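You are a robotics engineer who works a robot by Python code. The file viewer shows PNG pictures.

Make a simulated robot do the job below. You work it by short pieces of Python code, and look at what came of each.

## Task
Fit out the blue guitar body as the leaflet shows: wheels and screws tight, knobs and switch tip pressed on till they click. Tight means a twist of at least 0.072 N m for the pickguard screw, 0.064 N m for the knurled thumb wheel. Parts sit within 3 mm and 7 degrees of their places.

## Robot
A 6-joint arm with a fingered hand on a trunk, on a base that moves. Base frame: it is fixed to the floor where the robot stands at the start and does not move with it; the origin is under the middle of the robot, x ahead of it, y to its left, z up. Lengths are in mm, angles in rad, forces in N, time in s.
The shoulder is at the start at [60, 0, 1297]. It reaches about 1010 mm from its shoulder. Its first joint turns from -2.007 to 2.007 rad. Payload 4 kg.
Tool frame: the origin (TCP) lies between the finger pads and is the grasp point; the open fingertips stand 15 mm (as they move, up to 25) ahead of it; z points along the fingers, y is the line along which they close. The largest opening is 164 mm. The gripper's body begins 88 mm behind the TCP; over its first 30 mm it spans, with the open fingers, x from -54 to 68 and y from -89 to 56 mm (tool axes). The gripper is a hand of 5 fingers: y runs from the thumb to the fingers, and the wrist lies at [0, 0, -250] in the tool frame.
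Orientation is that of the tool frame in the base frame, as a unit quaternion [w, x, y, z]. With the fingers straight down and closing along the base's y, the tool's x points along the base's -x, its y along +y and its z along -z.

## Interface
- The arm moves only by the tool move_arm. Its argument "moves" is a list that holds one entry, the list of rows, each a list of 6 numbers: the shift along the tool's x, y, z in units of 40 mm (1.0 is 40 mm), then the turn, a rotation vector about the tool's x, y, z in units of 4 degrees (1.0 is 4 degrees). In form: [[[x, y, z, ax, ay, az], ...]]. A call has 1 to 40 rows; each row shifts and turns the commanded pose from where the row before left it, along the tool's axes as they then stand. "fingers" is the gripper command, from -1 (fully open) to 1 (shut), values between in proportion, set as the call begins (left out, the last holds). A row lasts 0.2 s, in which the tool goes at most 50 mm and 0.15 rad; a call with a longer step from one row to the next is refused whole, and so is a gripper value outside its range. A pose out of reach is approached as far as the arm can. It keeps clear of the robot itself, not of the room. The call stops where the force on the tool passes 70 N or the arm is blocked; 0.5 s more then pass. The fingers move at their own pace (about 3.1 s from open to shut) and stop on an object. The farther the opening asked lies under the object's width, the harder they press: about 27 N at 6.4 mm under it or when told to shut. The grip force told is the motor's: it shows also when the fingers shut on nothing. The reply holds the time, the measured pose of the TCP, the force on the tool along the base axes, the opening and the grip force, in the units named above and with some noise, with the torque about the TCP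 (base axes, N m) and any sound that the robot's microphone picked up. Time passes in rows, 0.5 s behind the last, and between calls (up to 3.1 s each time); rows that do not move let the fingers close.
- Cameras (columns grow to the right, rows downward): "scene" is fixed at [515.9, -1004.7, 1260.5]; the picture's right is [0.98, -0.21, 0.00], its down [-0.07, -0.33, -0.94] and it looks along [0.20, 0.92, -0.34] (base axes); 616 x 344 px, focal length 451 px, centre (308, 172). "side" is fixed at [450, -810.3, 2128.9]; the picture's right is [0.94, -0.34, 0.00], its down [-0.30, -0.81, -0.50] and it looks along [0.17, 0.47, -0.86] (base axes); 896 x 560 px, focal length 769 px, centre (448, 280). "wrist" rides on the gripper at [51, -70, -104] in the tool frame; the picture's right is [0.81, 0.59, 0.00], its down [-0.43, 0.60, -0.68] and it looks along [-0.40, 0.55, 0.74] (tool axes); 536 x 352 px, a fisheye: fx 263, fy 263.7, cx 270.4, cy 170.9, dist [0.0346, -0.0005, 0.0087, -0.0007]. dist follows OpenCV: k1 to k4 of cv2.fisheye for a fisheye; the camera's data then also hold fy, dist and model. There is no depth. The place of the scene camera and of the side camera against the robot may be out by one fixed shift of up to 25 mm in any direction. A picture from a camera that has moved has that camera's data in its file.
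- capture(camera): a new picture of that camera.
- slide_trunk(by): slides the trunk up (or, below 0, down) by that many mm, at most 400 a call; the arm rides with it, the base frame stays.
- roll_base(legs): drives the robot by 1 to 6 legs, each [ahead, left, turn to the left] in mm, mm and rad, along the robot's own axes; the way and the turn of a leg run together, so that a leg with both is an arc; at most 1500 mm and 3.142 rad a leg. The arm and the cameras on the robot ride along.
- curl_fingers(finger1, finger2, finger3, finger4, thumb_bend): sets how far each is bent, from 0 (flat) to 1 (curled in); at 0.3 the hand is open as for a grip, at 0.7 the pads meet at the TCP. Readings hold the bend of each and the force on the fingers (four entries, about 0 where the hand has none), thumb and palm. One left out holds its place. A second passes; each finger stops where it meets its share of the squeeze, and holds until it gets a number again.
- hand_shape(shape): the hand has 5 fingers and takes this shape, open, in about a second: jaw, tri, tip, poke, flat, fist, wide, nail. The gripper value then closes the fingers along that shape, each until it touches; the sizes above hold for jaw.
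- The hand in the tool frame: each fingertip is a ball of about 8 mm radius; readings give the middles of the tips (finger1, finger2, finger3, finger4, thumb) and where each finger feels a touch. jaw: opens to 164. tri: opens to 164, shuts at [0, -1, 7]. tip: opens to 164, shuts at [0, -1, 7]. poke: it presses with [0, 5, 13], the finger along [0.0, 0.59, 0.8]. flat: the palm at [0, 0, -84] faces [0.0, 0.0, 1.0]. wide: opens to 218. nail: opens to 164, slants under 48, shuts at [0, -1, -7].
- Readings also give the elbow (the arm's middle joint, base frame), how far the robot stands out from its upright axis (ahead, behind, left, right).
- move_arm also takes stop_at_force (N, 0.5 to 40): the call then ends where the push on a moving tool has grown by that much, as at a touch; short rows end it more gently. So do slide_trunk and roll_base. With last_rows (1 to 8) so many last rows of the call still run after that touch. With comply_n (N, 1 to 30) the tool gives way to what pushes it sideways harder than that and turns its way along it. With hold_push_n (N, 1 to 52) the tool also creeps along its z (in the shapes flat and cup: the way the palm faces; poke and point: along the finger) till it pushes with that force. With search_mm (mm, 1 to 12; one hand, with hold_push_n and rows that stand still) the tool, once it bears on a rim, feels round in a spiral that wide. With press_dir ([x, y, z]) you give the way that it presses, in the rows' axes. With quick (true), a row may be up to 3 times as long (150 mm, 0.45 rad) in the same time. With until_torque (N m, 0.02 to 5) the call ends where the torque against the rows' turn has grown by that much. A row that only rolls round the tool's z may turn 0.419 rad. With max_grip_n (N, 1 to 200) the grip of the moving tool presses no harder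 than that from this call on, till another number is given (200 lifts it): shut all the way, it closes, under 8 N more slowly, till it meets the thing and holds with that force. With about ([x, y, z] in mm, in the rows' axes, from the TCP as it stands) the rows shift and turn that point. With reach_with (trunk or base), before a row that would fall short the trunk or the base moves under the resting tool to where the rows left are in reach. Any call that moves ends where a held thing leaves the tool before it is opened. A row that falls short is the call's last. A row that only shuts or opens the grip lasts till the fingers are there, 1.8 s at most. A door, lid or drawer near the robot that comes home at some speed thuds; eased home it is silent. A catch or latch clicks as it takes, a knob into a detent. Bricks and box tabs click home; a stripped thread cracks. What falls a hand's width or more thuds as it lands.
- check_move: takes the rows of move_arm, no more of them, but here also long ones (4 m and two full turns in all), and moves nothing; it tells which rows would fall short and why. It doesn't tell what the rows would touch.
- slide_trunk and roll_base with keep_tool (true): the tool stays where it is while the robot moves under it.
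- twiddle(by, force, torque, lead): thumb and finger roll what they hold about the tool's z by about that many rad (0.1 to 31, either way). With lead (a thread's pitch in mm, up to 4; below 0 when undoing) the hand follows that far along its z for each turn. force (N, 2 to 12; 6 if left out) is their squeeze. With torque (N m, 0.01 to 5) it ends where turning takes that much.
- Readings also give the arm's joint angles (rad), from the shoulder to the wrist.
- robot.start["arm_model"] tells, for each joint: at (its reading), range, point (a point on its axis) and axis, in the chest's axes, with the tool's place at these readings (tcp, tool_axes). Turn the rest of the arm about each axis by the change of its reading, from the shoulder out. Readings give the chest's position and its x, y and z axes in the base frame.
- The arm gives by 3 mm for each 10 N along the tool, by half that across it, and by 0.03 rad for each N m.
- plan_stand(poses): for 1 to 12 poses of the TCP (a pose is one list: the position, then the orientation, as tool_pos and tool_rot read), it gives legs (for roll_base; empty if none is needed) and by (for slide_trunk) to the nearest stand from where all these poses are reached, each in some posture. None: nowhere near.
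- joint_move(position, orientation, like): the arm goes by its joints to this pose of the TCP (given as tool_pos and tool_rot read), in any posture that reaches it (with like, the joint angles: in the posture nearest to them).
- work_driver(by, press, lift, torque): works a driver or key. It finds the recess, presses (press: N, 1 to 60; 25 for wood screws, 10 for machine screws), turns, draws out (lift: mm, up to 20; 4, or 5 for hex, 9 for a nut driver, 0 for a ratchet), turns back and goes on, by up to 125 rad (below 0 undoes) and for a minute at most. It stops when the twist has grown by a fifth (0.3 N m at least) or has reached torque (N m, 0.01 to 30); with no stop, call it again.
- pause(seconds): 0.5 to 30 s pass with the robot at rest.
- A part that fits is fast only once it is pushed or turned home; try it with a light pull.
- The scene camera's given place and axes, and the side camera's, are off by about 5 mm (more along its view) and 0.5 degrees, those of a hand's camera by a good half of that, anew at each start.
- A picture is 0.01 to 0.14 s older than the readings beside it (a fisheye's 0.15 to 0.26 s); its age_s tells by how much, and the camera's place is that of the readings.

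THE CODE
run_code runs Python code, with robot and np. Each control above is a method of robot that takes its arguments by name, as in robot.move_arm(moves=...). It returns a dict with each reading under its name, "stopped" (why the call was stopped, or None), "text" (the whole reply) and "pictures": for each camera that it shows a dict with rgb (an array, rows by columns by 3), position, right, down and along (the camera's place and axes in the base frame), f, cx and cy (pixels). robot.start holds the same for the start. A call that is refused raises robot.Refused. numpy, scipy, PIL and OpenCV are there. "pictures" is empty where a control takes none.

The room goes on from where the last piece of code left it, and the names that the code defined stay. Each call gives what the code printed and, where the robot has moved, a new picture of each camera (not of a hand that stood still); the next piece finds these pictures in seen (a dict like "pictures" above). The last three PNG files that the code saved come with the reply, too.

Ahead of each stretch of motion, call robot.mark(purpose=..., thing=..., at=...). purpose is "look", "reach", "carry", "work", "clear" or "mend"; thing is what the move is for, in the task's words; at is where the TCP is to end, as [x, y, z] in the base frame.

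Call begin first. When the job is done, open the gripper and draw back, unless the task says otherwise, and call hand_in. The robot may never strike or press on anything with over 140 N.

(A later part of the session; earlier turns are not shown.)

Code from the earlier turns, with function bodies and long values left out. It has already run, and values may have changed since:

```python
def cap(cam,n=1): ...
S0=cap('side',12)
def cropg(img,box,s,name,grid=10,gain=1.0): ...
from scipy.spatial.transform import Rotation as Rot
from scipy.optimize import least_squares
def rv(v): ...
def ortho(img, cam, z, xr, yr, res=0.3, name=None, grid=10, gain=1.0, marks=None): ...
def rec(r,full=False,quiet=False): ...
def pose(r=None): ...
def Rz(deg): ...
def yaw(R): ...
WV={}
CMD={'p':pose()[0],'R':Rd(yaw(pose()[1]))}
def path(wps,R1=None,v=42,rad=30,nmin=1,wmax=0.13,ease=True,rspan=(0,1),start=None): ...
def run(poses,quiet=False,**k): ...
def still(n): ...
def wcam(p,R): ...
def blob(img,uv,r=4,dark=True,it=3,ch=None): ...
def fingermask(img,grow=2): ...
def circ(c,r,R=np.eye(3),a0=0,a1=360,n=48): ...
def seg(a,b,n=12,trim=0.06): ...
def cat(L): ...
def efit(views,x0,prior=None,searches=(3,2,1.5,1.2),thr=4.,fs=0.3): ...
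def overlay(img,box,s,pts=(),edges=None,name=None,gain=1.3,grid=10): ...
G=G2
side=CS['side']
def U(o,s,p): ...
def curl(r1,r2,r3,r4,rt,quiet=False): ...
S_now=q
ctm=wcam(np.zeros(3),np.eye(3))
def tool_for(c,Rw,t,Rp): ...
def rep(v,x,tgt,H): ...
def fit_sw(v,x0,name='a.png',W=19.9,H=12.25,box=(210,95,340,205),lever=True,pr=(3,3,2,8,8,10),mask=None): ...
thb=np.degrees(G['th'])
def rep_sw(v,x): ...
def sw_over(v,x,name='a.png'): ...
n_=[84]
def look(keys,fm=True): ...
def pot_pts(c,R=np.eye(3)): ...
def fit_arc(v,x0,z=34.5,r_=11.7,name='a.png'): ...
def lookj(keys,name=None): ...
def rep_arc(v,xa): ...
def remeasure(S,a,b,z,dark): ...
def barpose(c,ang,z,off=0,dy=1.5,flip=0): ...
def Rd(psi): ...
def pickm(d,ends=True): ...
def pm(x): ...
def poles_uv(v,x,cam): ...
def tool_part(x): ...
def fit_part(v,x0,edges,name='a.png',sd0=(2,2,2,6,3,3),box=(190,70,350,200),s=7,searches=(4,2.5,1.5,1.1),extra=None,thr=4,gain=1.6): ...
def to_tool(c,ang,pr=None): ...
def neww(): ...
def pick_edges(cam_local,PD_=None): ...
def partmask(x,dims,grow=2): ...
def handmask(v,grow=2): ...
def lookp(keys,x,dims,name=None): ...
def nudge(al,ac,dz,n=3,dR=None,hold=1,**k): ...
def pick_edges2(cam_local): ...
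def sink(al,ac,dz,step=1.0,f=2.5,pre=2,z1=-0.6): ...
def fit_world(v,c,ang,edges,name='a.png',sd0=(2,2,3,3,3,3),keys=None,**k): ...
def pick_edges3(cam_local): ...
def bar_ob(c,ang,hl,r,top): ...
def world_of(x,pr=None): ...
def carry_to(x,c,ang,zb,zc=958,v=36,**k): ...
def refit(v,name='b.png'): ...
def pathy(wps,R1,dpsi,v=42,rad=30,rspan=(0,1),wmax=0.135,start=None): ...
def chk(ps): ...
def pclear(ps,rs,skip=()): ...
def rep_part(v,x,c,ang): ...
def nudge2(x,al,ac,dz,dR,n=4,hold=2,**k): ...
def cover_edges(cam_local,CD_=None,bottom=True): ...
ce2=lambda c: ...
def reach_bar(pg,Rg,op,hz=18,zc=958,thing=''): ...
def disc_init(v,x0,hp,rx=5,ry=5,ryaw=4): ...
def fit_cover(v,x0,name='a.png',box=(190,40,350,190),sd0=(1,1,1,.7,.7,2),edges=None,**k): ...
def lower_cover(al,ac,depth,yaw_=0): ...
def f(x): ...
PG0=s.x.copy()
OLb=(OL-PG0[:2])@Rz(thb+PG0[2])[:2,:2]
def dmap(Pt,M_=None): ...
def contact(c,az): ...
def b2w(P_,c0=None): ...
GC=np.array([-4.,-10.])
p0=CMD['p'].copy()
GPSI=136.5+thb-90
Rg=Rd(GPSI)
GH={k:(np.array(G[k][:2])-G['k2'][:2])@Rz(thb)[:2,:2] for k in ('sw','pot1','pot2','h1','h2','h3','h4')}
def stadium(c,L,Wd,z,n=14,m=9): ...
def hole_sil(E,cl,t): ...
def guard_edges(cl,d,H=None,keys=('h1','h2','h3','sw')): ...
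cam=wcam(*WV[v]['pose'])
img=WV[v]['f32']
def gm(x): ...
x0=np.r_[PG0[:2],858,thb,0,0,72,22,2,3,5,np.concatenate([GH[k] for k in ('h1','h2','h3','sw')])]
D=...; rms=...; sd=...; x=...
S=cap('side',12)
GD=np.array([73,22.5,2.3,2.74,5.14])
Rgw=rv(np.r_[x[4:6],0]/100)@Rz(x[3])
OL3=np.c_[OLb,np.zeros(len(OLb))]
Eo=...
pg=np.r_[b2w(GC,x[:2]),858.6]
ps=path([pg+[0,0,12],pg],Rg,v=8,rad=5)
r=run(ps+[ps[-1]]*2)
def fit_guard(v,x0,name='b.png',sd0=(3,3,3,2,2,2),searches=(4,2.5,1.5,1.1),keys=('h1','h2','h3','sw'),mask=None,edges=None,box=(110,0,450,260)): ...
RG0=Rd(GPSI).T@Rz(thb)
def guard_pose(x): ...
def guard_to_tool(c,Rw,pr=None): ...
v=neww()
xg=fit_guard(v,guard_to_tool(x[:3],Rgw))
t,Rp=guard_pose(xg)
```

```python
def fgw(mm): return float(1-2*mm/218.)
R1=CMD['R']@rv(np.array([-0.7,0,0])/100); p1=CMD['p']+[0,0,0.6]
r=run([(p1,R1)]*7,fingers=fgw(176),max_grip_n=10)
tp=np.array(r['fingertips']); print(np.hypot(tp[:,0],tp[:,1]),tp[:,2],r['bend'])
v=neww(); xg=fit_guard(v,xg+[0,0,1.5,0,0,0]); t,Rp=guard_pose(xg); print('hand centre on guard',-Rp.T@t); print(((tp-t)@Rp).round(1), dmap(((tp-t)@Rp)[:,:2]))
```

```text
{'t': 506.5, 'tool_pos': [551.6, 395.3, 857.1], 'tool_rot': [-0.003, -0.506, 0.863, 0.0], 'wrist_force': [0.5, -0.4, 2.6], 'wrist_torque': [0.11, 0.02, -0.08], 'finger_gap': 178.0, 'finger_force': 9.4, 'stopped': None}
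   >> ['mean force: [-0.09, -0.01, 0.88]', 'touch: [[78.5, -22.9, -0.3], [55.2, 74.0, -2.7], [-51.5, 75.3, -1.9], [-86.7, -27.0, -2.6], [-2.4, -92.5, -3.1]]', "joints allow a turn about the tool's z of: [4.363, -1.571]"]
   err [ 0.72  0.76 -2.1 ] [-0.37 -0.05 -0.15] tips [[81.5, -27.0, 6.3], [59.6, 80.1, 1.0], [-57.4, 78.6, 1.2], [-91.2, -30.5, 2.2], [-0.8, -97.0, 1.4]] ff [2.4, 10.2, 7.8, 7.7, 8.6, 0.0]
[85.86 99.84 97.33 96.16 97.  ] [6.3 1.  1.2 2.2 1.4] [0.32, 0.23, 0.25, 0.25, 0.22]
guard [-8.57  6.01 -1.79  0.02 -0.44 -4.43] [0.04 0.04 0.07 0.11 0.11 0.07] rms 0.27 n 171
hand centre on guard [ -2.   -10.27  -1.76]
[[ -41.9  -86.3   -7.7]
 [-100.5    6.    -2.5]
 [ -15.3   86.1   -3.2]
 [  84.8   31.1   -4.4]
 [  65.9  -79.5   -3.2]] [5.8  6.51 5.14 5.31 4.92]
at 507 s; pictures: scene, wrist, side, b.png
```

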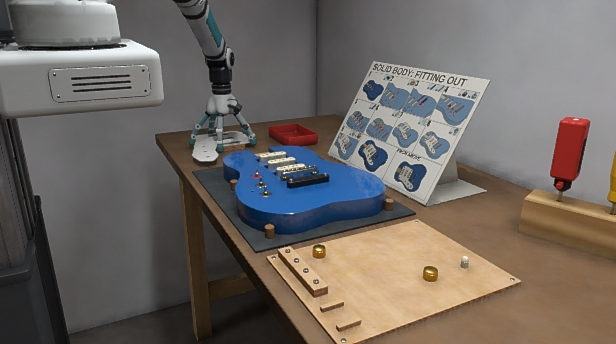

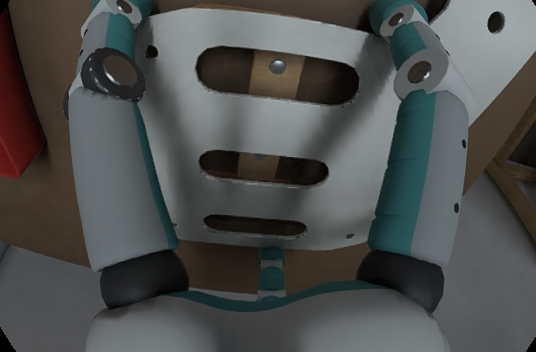

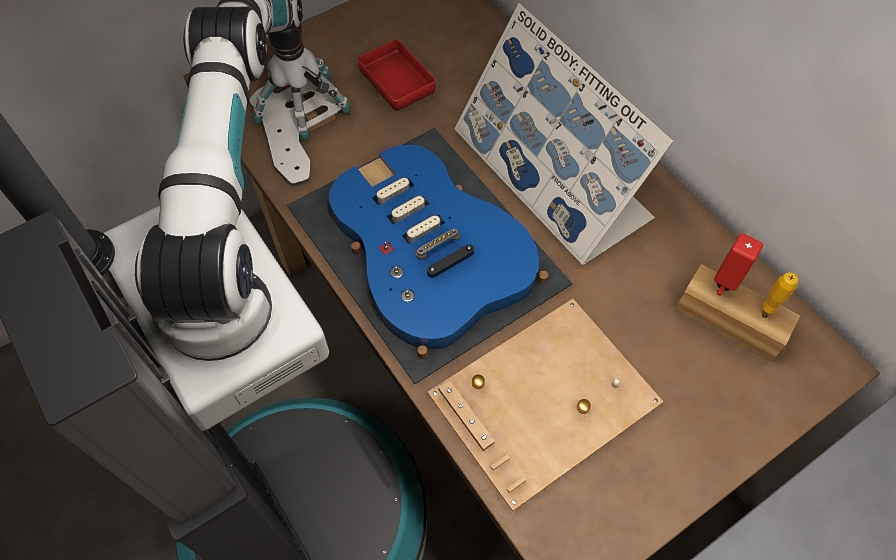

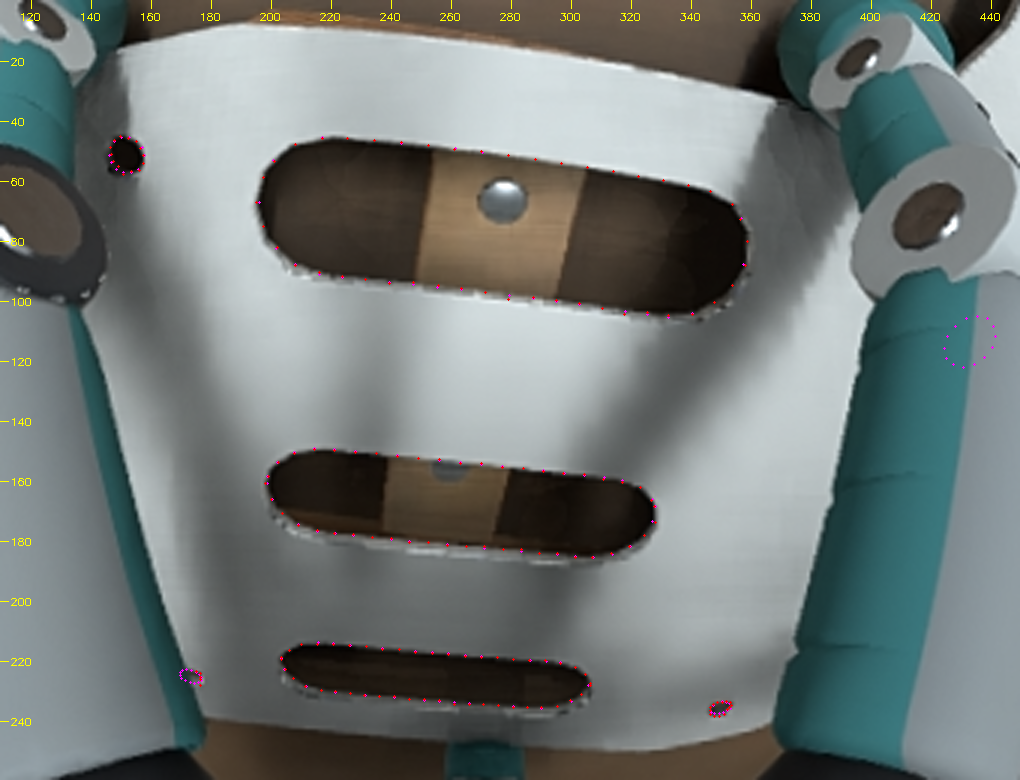

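```python
r=curl(0,None,None,None,None)
robot.mark(purpose="carry",thing="pickguard",at=[*b2w(GC),900])
p0=CMD['p'].copy(); r=run([(p0+[0,0,z],CMD['R']) for z in (2,5,9,14,20,24,24)])
tp=np.array(r['fingertips'])
v=neww(); xg=fit_guard(v,xg); t,Rp=guard_pose(xg); print('hand centre on guard',-Rp.T@t); print(((tp-t)@Rp).round(1), dmap(((tp-t)@Rp)[:,:2]))
```

```text
{'t': 507.5, 'tool_pos': [551.7, 395.2, 857.0], 'tool_rot': [-0.003, -0.506, 0.862, -0.001], 'wrist_force': [0.6, -1.1, 2.4], 'wrist_torque': [0.08, -0.05, 0.0], 'finger_gap': 101.7, 'finger_force': 9.1, 'stopped': None}
   >> ['mean force: [0.66, -0.13, 1.79]', 'touch: [-, [55.4, 75.9, -3.3], [-52.4, 74.6, -2.6], [-86.7, -25.4, -2.7], [-1.6, -89.5, -0.9]]']
   r [102.71 100.2   98.66  95.82  96.2 ] z [-0.7  0.7  0.8  2.1  3.5] ff [0.0, 4.7, 3.9, 3.4, 6.4, 0.0] [0.2, 0.22, 0.23, 0.26, 0.18]
{'t': 509.2, 'tool_pos': [551.3, 394.5, 880.2], 'tool_rot': [-0.003, -0.506, 0.862, 0.0], 'wrist_force': [-1.2, 0.7, -0.9], 'wrist_torque': [0.02, 0.02, 0.02], 'finger_gap': 103.0, 'finger_force': 9.1, 'stopped': None}
   >> ['touch: [-, [55.9, 76.8, -1.5], [-51.9, 75.1, -1.1], [-86.3, -24.5, -0.8], [-1.5, -89.9, -1.3]]', "joints allow a turn about the tool's z of: [4.363, -1.571]"]
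   err [ 0.42 -0.04 -3.  ] [-0.37 -0.05 -0.09] tips [[99.7, -33.8, -2.3], [60.2, 80.1, 0.7], [-56.9, 80.5, 1.8], [-90.7, -31.4, 2.7], [-0.4, -96.2, 3.5]] ff [0.1, 5.3, 4.1, 3.4, 6.6, 0.1]
guard [-8.24  7.48 -1.23 -0.16  0.06 -4.7 ] [0.05 0.04 0.07 0.11 0.1  0.07] rms 0.26 n 174
hand centre on guard [ -0.76 -11.1   -1.22]
[[ -49.3 -104.5    1.1]
 [ -99.7    5.    -2.1]
 [ -15.4   86.4   -3.1]
 [  86.4   29.    -3.8]
 [  66.1  -80.3   -4.6]] [13.58  5.65  5.38  7.09  5.59]
at 509 s; pictures: scene, wrist, side, b.png
```

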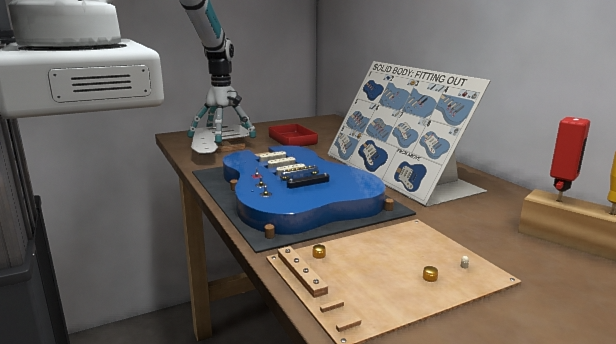

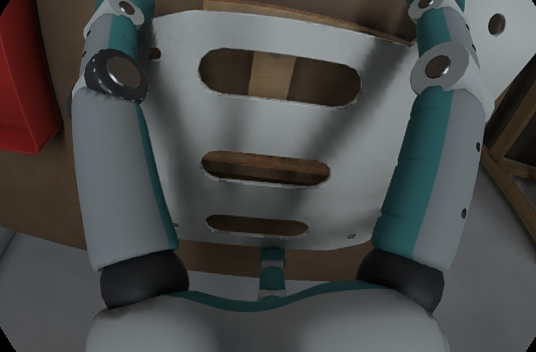

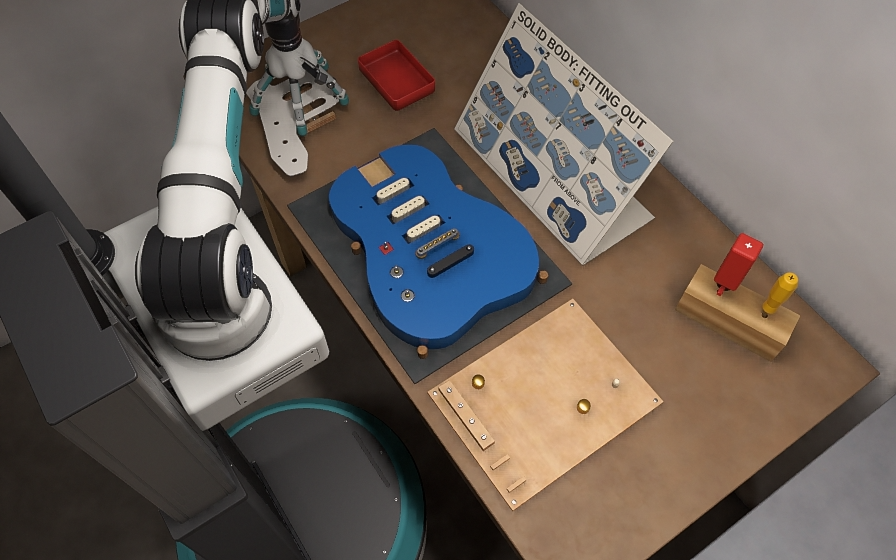

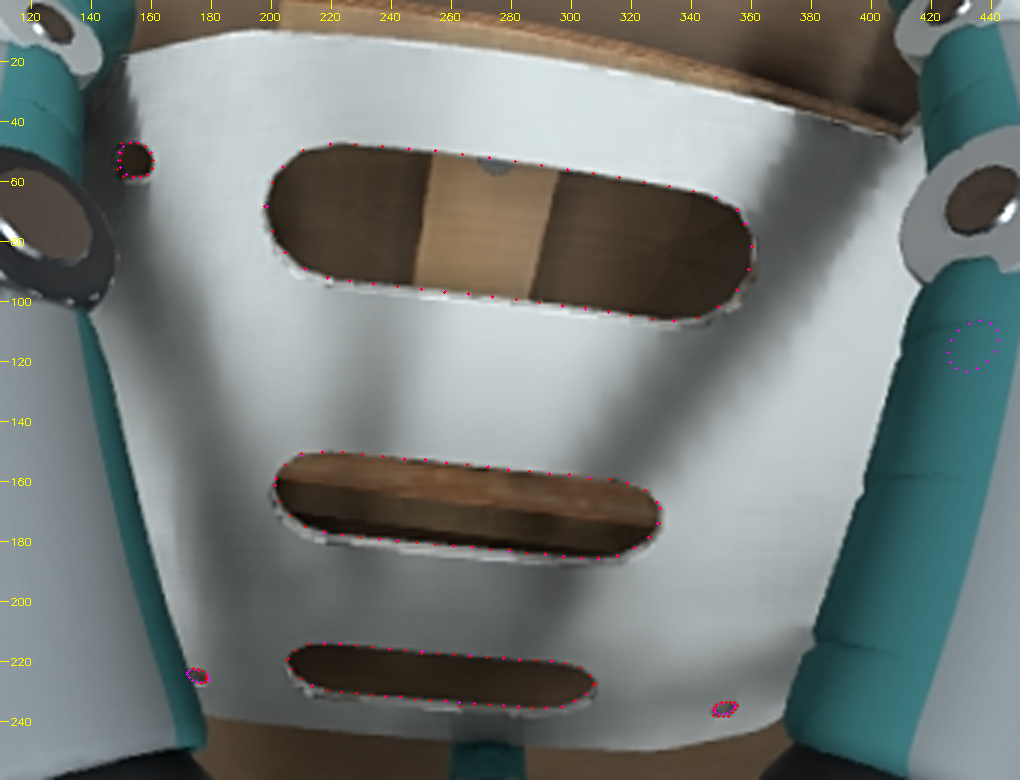

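```python
t,Rp=guard_pose(xg); pt,Rt=tool_for(np.r_[G['k2'][:2],921.5],Rz(thb),t,Rp); print(pt,yaw(Rt))
p0=CMD['p'].copy()
ps=path([np.r_[p0[:2],945],np.r_[pt[:2],945],pt+[0,0,6]],Rt,v=24,rad=25,rspan=(.15,.85))+[(pt+[0,0,2],Rt),(pt,Rt),(pt,Rt)]
print(len(ps))
r=run(ps,max_grip_n=200)
tp=np.array(r['fingertips'])
v=neww(); cropg(WV[v]['f32'],(60,0,536,290),2,'a.png',grid=20,gain=1.3); 
```

```text
[676.1   11.43 920.28] 58.22859958930606
25
{'t': 514.3, 'tool_pos': [676.4, 11.7, 919.5], 'tool_rot': [0.002, -0.485, 0.875, -0.005], 'wrist_force': [0.5, -0.6, -0.7], 'wrist_torque': [0.02, 0.01, -0.01], 'finger_gap': 109.3, 'finger_force': 9.4, 'stopped': None}
   >> ['touch: [-, [55.8, 76.4, -0.2], [-52.7, 75.1, -0.9], [-86.1, -24.9, -1.6], [-2.3, -89.3, -0.1]]', "joints allow a turn about the tool's z of: [4.887, -1.047]"]
   err [ 0.3   0.27 -0.78] [-0.37 -0.38 -0.23] tips [[108.4, -36.6, -8.2], [60.2, 80.1, 0.7], [-56.9, 80.5, 1.8], [-90.7, -31.4, 2.7], [0.4, -94.9, 3.3]] ff [0.1, 5.1, 3.9, 3.1, 6.1, 0.0]
at 514 s; pictures: scene, wrist, side, a.png
```

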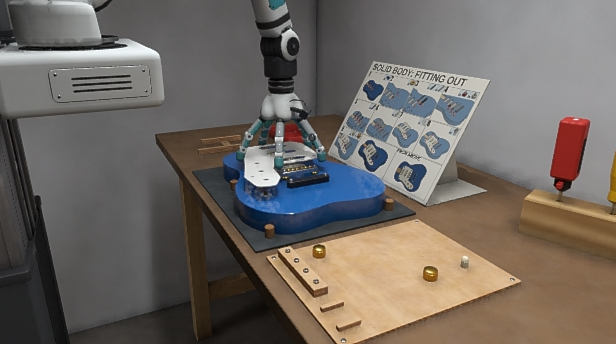

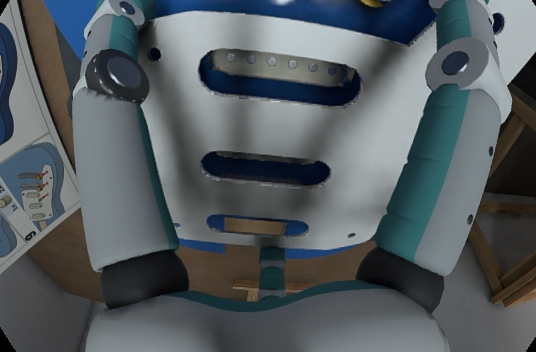

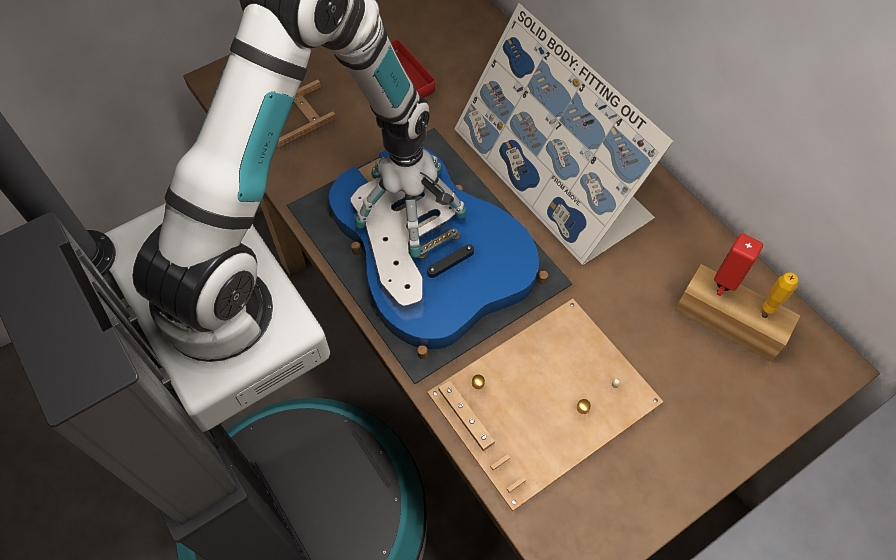

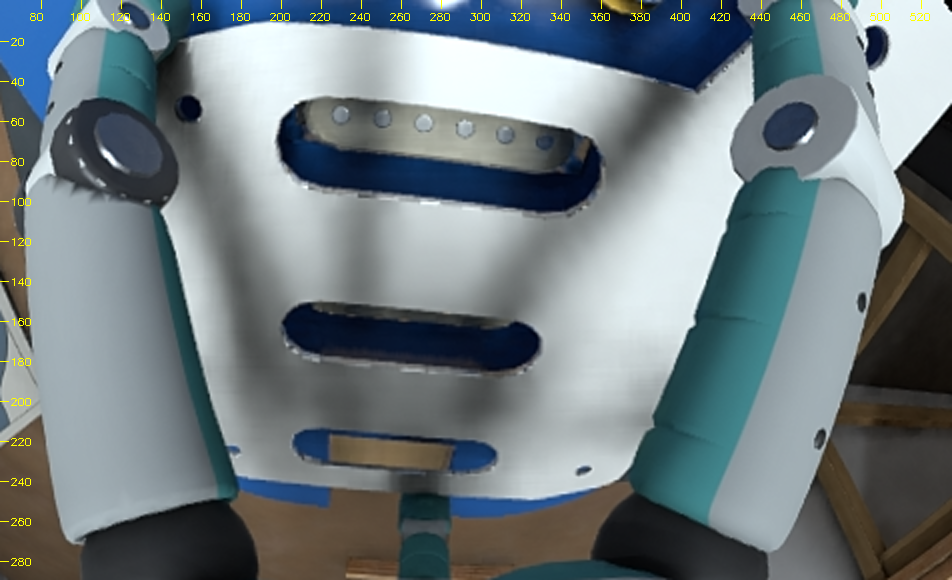

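```python
def guard_edges_near(cl,d,keys=()):
    L,Wd,t,rh,rs=d; E=cat([stadium([0,b_],L,Wd,0,n=20) for b_ in (-54,0,54)]); n=np.c_[E[1][:,1],-E[1][:,0]]
    d_=E[0][:,:2]-cl[:2]; cosv=(d_*n).sum(1)/np.linalg.norm(d_,axis=1); k=cosv<0.15
    return cat([(E[0][k],E[1][k])]+[circ(np.r_[GH[q],0],rh,n=14) for q in ('h1','h3')])
xgn0=fit_guard('w%d'%(n_[0]-1),xg,edges=guard_edges_near,searches=(1.5,1.1),name=None,sd0=(.5,.5,.3,.5,.5,1)); xg0=xg.copy()
def guard_now(v,name='a.png'): return fit_guard(v,xgn0,edges=guard_edges_near,searches=(2.5,1.5,1.1),name=name,sd0=(.7,.7,.5,.7,.7,1))-xgn0+xg0
xp=guard_now(v); t,Rp=guard_pose(xp)
def dots_rel(v,xp,uvs,zc=903.):
    """pose of the third cover's dots in the guard's frame"""
    t,Rp=guard_pose(xp); p,R=WV[v]['pose']; Rw=R@Rp; o=p+R@t; cm=wcam(p,R)
    def f(x):
        C=np.array([[x[0],x[1],x[2]]])+np.linspace(26,-26,6)[:,None]*Rz(x[3])[:,0]; return (cm.proj(C)-uvs).ravel()
    s=least_squares(lambda x:np.r_[f(x)/.25,(x[2]-zc)/1.0],[*G['k3'][:2],zc,thb]); x=s.x
    gy=np.degrees(np.arctan2(Rw[1,0],Rw[0,0])); slot=o+Rw@[0,-54,0]
    print('dots',x,'res',np.abs(f(x)).max().round(2),'| slot3 - cover3',Rz(thb).T@(slot-x[:3]),'yaw diff',gy-x[3],'tilt',np.degrees(Rz(thb).T@Rw[:,2])[:2])
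    return x
img=WV[v]['f32']; cropg(img,(190,35,370,115),6,'b.png',gain=1.5);
S=cap('side',12)
def side_guard(S,z,keys=('sw','pot1','pot2','h4','h1')):
    for k in keys:
        X=np.r_[b2w(GH[k]),z]; uv=blob(S['f32'],side.proj(X),4,dark=True); print(k,(Rz(thb).T@(side.onz(uv,z)-X))[:2])
side_guard(S,(pose()[0]+pose()[1]@t)[2]); print(pose()[0]+pose()[1]@t)
```

```text
guard [-8.3   7.5  -1.23 -0.17 -0.11 -4.73] [0.07 0.04 0.1  0.16 0.17 0.1 ] rms 0.26 n 109
guard [-8.35  7.67 -0.85  0.18 -0.23 -5.05] [0.08 0.04 0.1  0.15 0.17 0.1 ] rms 0.24 n 109
sw [0.82 1.07]
pot1 [1.44 1.05]
pot2 [1.17 0.64]
h4 [1.42 0.72]
h1 [ 0.89 -0.32]
[674.29  22.79 920.26]
at 514 s; pictures: a.png, b.png
```

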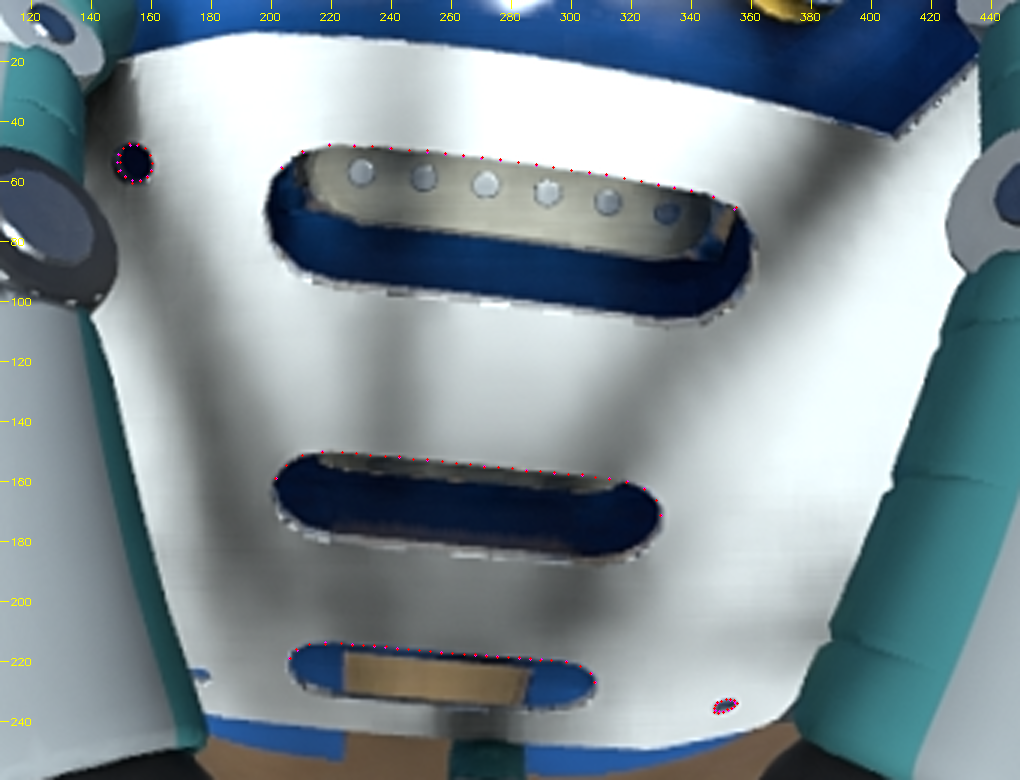

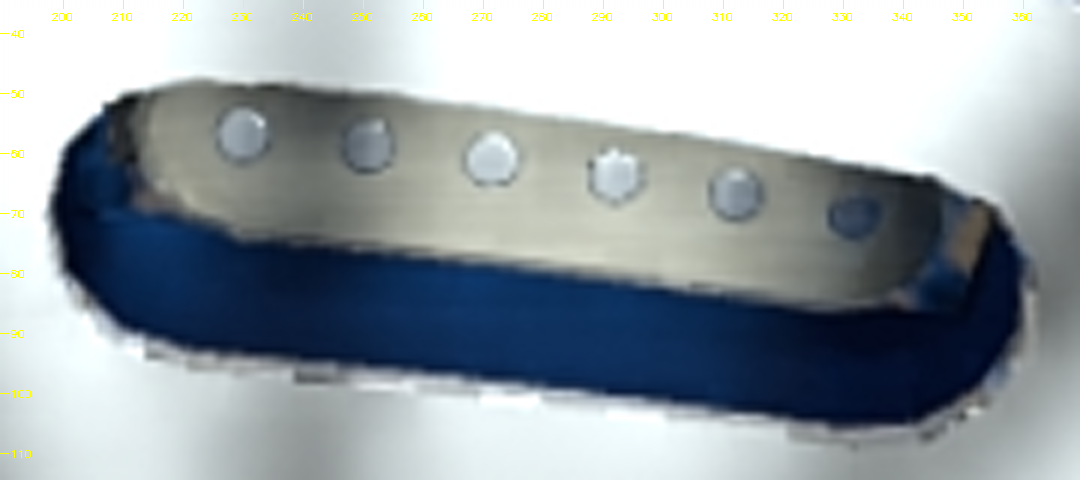

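```python
uvs=np.array([U((190,35),6,p) for p in ((243,134),(369,146),(493,159),(616,176),(736,194),(853,216))])
xd=dots_rel(v,xp,uvs)
# the side camera's own bias, from the bare holes in the body
Sb=S_now
for k in ('h1','h2','h3','h4'):
    X=np.r_[b2w(GH[k]),G['z']]
    for S_ in (S0,): 
        uv=blob(S_['f32'],side.proj(X),3.5,dark=True); print(k,(Rz(thb).T@(side.onz(uv,G['z'])-X))[:2])
```

```text
dots [686.93 -30.23 899.97  14.35] res 0.24 | slot3 - cover3 [ 0.92  0.49 20.8 ] yaw diff 0.025986510196760904 tilt [-0.47  0.55]
h1 [0.32 0.39]
h2 [0.95 0.27]
h3 [0.47 0.72]
h4 [ 0.29 -0.11]
at 514 s; pictures: none, as the robot has not moved
```

```python
p0=CMD['p'].copy(); R_=CMD['R']; d_=Rz(thb)@[-0.6,-0.4,0]
r=run([(p0+d_*min(1,(k+1)/2)+[0,0,-z],R_) for k,z in enumerate((2,4,6,7.5,9,10.5,12,13,13,13))],stop_at_force=2.5)
v=neww(); xp=guard_now(v); t,Rp=guard_pose(xp); o=pose()[0]+pose()[1]@t; print(o)
cropg(WV[v]['f32'],(190,35,370,115),6,'b.png',gain=1.5)
S=cap('side',12); side_guard(S,o[2])
```

```text
{'t': 516.5, 'tool_pos': [676.2, 11.1, 907.7], 'tool_rot': [0.003, -0.485, 0.875, -0.005], 'wrist_force': [-0.6, 0.2, -1.1], 'wrist_torque': [0.06, -0.03, -0.02], 'finger_gap': 109.3, 'finger_force': 9.2, 'stopped': None}
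   >> ['mean force: [-0.2, -0.15, -0.74]', 'touch: [-, [56.3, 76.4, -1.1], [-52.1, 75.8, -1.8], [-85.7, -25.5, -0.8], [-2.4, -90.0, -0.5]]', "joints allow a turn about the tool's z of: [4.887, -1.047]"]
   err [0.58 0.21 0.42] [-0.32 -0.48 -0.23] tips [[108.4, -36.6, -8.2], [60.2, 80.1, 0.7], [-56.9, 80.5, 1.8], [-90.7, -31.4, 2.7], [0.4, -94.9, 3.3]] ff [0.1, 5.1, 3.9, 3.2, 6.1, 0.0]
guard [-8.32  7.67 -0.83  0.17 -0.01 -5.  ] [0.08 0.05 0.1  0.15 0.18 0.1 ] rms 0.24 n 103
[674.08  22.17 908.45]
sw [-0.54 -0.85]
pot1 [-0.1  -0.66]
pot2 [ 0.06 -0.54]
h4 [ 0.08 -0.93]
h1 [-0.06 -1.6 ]
at 517 s; pictures: scene, wrist, side, a.png, b.png
```

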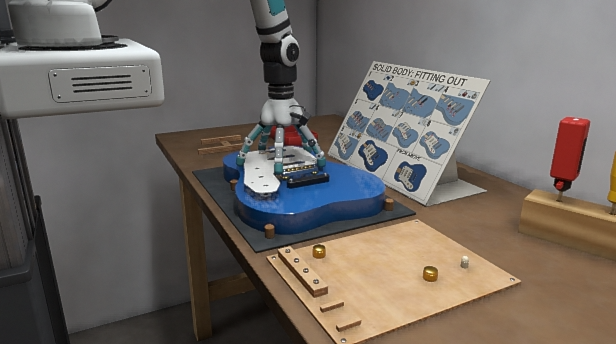

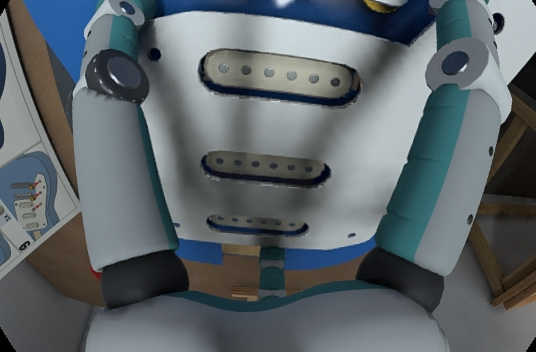

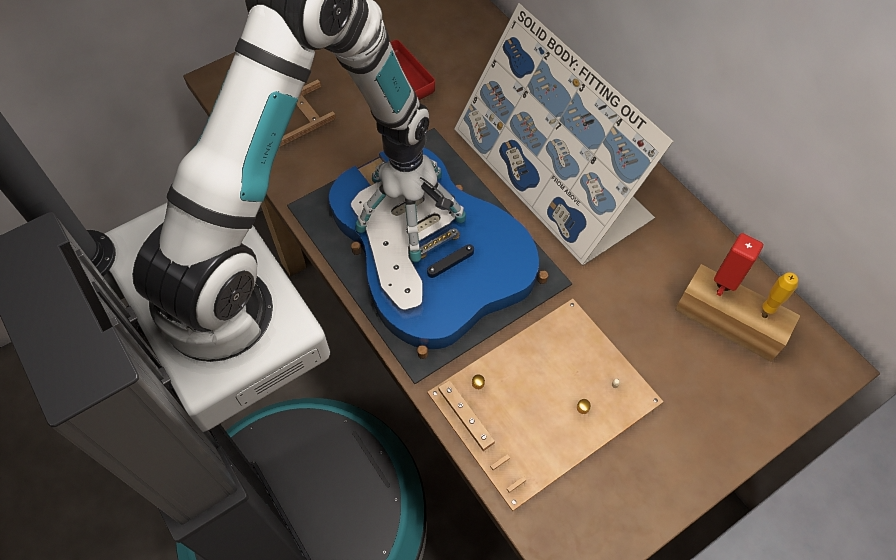

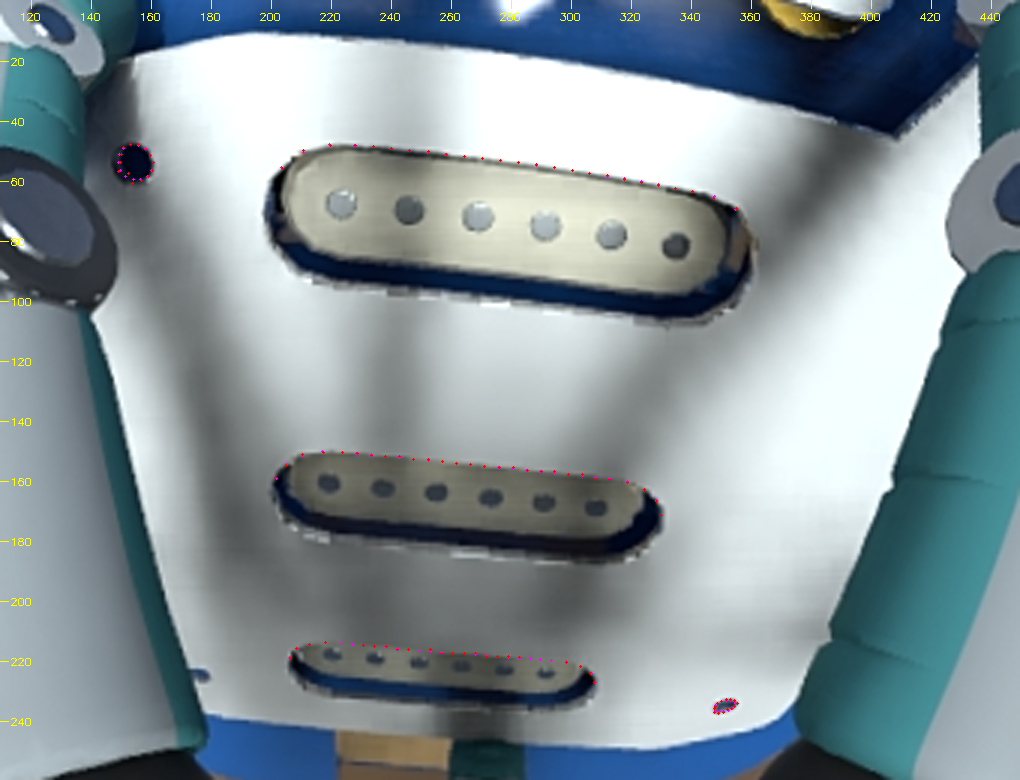

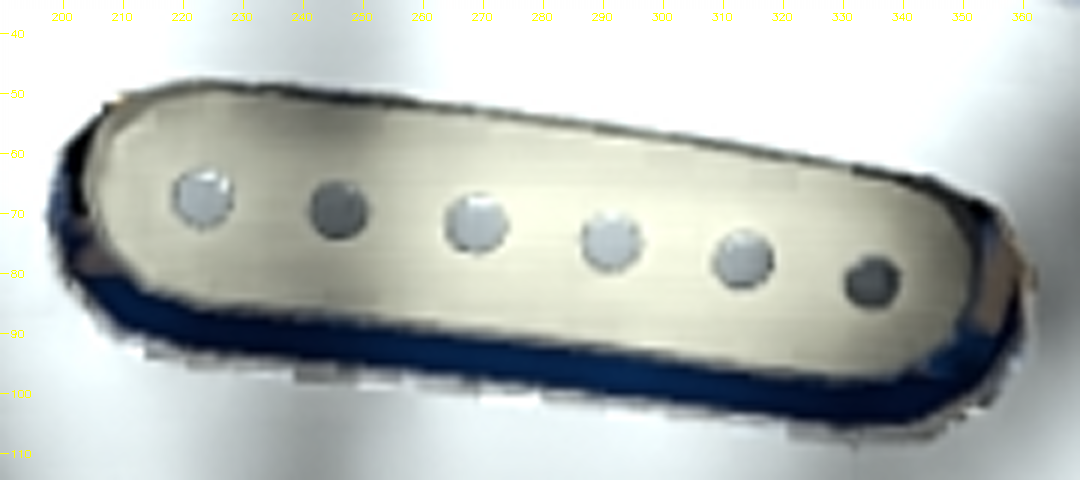

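```python
uvs=np.array([U((190,35),6,p) for p in ((203,198),(338,210),(476,224),(611,241),(744,259),(872,283))])
xd=dots_rel(v,xp,uvs)
img=WV[v]['f32']; t,Rp=guard_pose(xp)
zrel=xd[2]-o[2]
for b_,pts in ((0,((329,483),(383,489),(436,493),(490,498),(543,503),(596,508))),(54,((332,654),(375,659),(419,662),(462,666),(504,670),(546,673)))):
    uv=np.array([U((110,0),3,p) for p in pts])
    f=lambda x:np.r_[(ctm.proj((np.array([[x[0],b_+x[1],x[2]]])+np.linspace(26,-26,6)[:,None]*Rz(x[3])[:,0])@Rp.T+t)-uv).ravel()/.3,(x[2]+6.5)/.7]
    print(b_,least_squares(f,[0,0,-6,0]).x)
f=lambda x:np.r_[(ctm.proj((np.array([[x[0],-54+x[1],x[2]]])+np.linspace(26,-26,6)[:,None]*Rz(x[3])[:,0])@Rp.T+t)-uvs).ravel()/.3,(x[2]+6.5)/.7]
print(-54,least_squares(f,[0,0,-6,0]).x)
```

```text
dots [687.71 -29.81 901.92  14.67] res 0.26 | slot3 - cover3 [-0.33 -0.26  7.1 ] yaw diff -0.32435591839243827 tilt [-0.48  0.6 ]
0 [ 1.14  1.94 -6.59  0.38]
54 [ 0.68  1.91 -6.17 -0.59]
-54 [ 0.26  0.29 -6.99  0.14]
at 517 s; pictures: none, as the robot has not moved
```

```python
p0=CMD['p'].copy(); R_=CMD['R']; d_=Rz(thb)@[0.4,0.8,0]
r=run([(p0+d_*min(1,(k+1)/2)+[0,0,-z],R_) for k,z in enumerate((0.8,1.6,2.4,3.2,4,4.8,5.5,6,6,6))],stop_at_force=2.5)
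v=neww(); xp=guard_now(v); t,Rp=guard_pose(xp); o=pose()[0]+pose()[1]@t; print(o)
S=cap('side',12); cropg(S['f32'],(345,160,475,320),6,'b.png');
```

```text
{'t': 518.7, 'tool_pos': [674.6, 11.9, 902.3], 'tool_rot': [0.003, -0.485, 0.875, -0.004], 'wrist_force': [-0.1, 1.4, -0.5], 'wrist_torque': [0.07, -0.05, -0.02], 'finger_gap': 109.3, 'finger_force': 9.6, 'stopped': None}
   >> ['mean force: [0.09, -0.22, -0.37]', 'touch: [-, [56.4, 76.6, -1.5], [-53.7, 74.9, -1.5], [-85.8, -24.6, -0.9], [-1.9, -89.4, -0.3]]', "joints allow a turn about the tool's z of: [4.887, -1.047]"]
   err [-1.21  0.13  1.02] [-0.22 -0.42 -0.23] tips [[108.4, -36.6, -8.2], [60.2, 80.1, 0.7], [-56.9, 80.5, 1.8], [-90.7, -31.4, 2.7], [0.4, -94.9, 3.3]] ff [0.0, 5.1, 4.2, 3.4, 6.1, 0.0]
guard [-8.29  7.63 -0.92  0.1  -0.3  -5.13] [0.08 0.05 0.11 0.16 0.19 0.1 ] rms 0.26 n 104
[672.49  22.91 903.16]
at 519 s; pictures: scene, wrist, side, a.png, b.png
```

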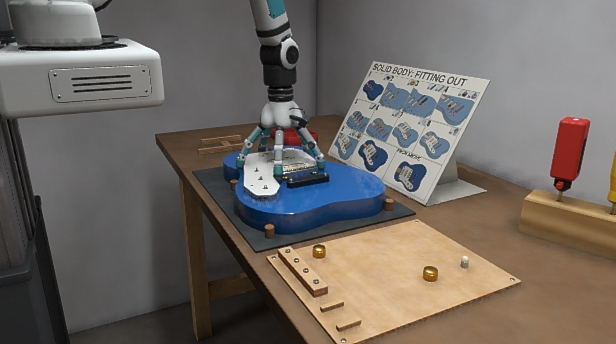

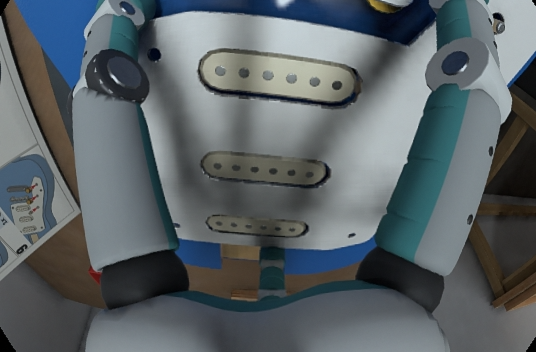

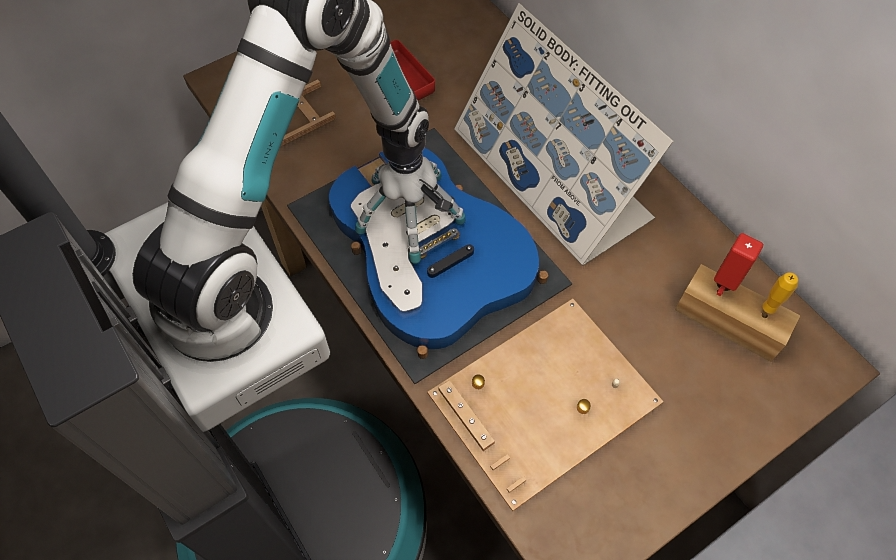

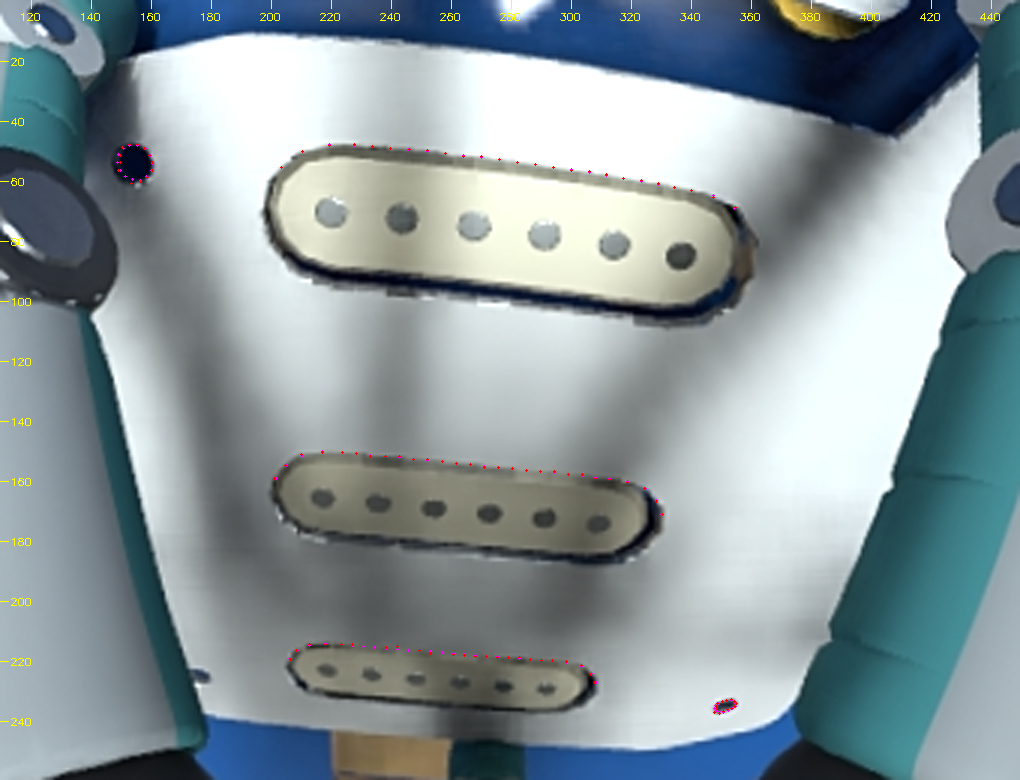

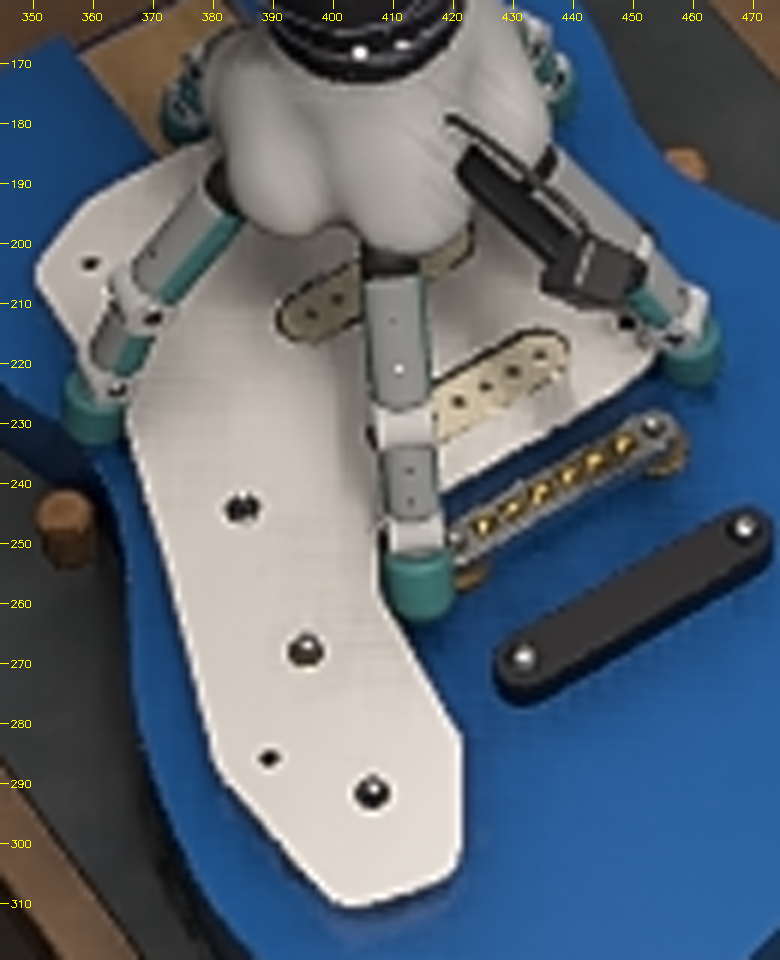

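```python
p0=CMD['p'].copy(); R_=CMD['R']; d_=Rz(thb)@[0.3,0,0]
r=run([(p0+d_+[0,0,-z],R_) for k,z in enumerate((0.6,1.2,1.8,2.4,2.4))],stop_at_force=2)
v=neww(); xp=guard_now(v); t,Rp=guard_pose(xp); o=pose()[0]+pose()[1]@t; print(o)
```

```text
{'t': 520.3, 'tool_pos': [675.6, 12.0, 899.4], 'tool_rot': [0.003, -0.485, 0.875, -0.004], 'wrist_force': [0.1, 0.5, -0.3], 'wrist_torque': [0.11, -0.11, -0.03], 'finger_gap': 109.3, 'finger_force': 9.5, 'stopped': "stopped in row 5: the force on the tool changed by as much as was asked; the commanded pose now lies on the row's line, as far along as the tool got"}
   >> ['touch: [-, [55.5, 76.6, -0.7], [-52.9, 76.3, 0.9], [-86.8, -27.5, 1.9], [-1.2, -89.8, -0.1]]', "joints allow a turn about the tool's z of: [4.887, -1.047]", "stopped in row 5: the force on the tool changed by as much as was asked; the commanded pose now lies on the row's line, as far along as the tool got"]
   err [0. 0. 0.] [-0.22 -0.42 -0.23] tips [[108.4, -36.6, -8.2], [60.2, 80.1, 0.7], [-56.9, 80.5, 1.8], [-90.1, -30.0, 3.7], [0.4, -94.9, 3.3]] ff [0.0, 5.0, 4.6, 4.0, 6.2, 0.0]
guard [-8.21  7.46 -0.97  0.29 -0.08 -5.06] [0.07 0.05 0.1  0.15 0.17 0.09] rms 0.25 n 108
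[673.6   22.85 900.31]
at 520 s; pictures: scene, wrist, side, a.png
```

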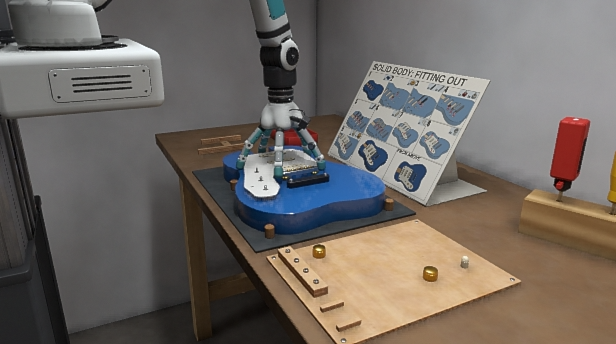

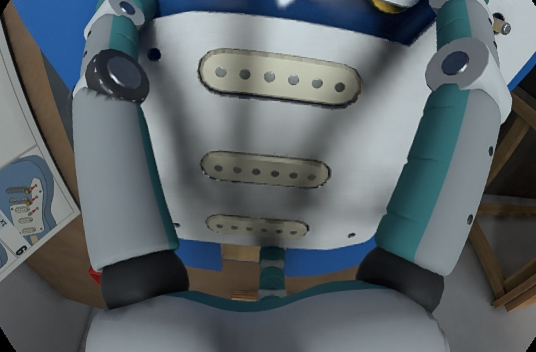

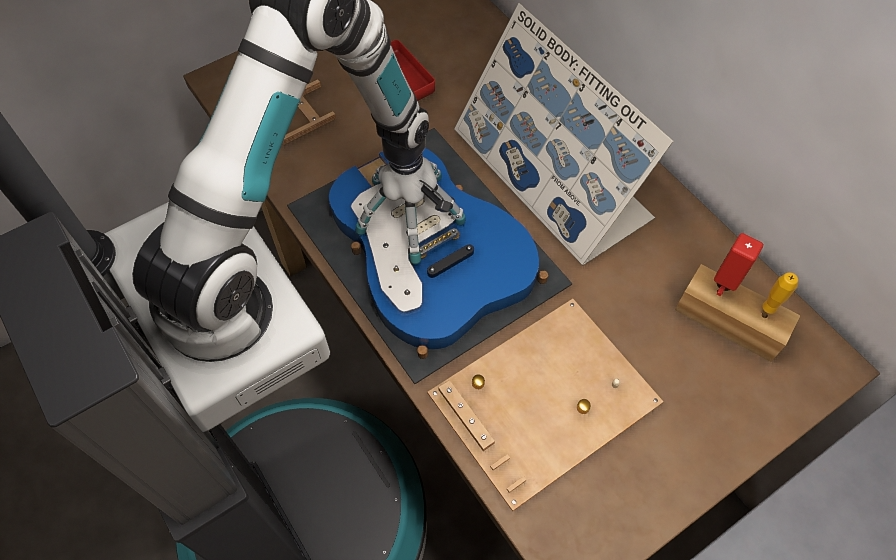

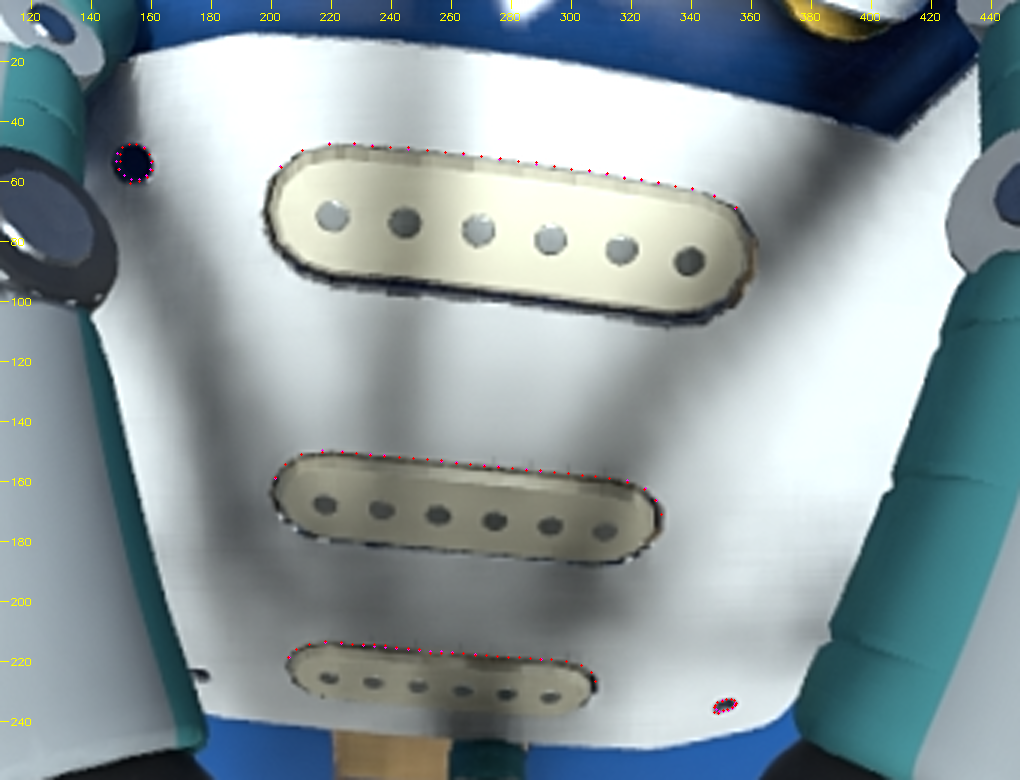

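```python
robot.mark(purpose="clear",thing="pickguard",at=(CMD['p']+[0,0,50]).tolist())
r=run(still(4),fingers=-1)
v=neww(); xs=fit_guard(v,xp+[0,0,8,0,0,0],edges=guard_edges_near,searches=(5,3,1.5,1.1),name='a.png',sd0=(1,1,3,2,2,1)); t,Rp=guard_pose(xs); o=pose()[0]+pose()[1]@t; print(o,np.degrees(Rz(thb).T@pose()[1]@Rp[:,2])[:2])
S=cap('side',12); side_guard(S,G['z']+2.3,keys=('h1','h4')); cropg(S['f32'],(345,160,475,320),6,'b.png');
```

```text
{'t': 522.5, 'tool_pos': [675.7, 12.0, 899.5], 'tool_rot': [0.001, -0.485, 0.875, -0.006], 'wrist_force': [0.8, 0.3, 1.1], 'wrist_torque': [-0.03, 0.02, -0.02], 'finger_gap': 218.1, 'finger_force': 0.0, 'stopped': None}
   >> ['mean force: [0.1, -0.11, 0.27]', "joints allow a turn about the tool's z of: [4.887, -1.047]"]
   err [0.1 0.  0.1] [-0.53 -0.34 -0.23] tips [[111.7, -36.5, -10.9], [69.2, 95.5, -11.9], [-70.2, 96.3, -11.9], [-111.7, -36.7, -10.1], [0.0, -116.9, -12.9]] ff [0.0, 0.1, 0.0, 0.0, 0.0, 0.0]
guard [-8.22  8.51  6.95 -0.94 -0.33 -5.82] [0.09 0.05 0.13 0.17 0.19 0.1 ] rms 0.26 n 109
[672.9   23.42 892.42] [-0.03  0.13]
h1 [-2.93 -4.7 ]
h4 [ 0.08 -0.15]
at 523 s; pictures: scene, wrist, side, a.png, b.png
```

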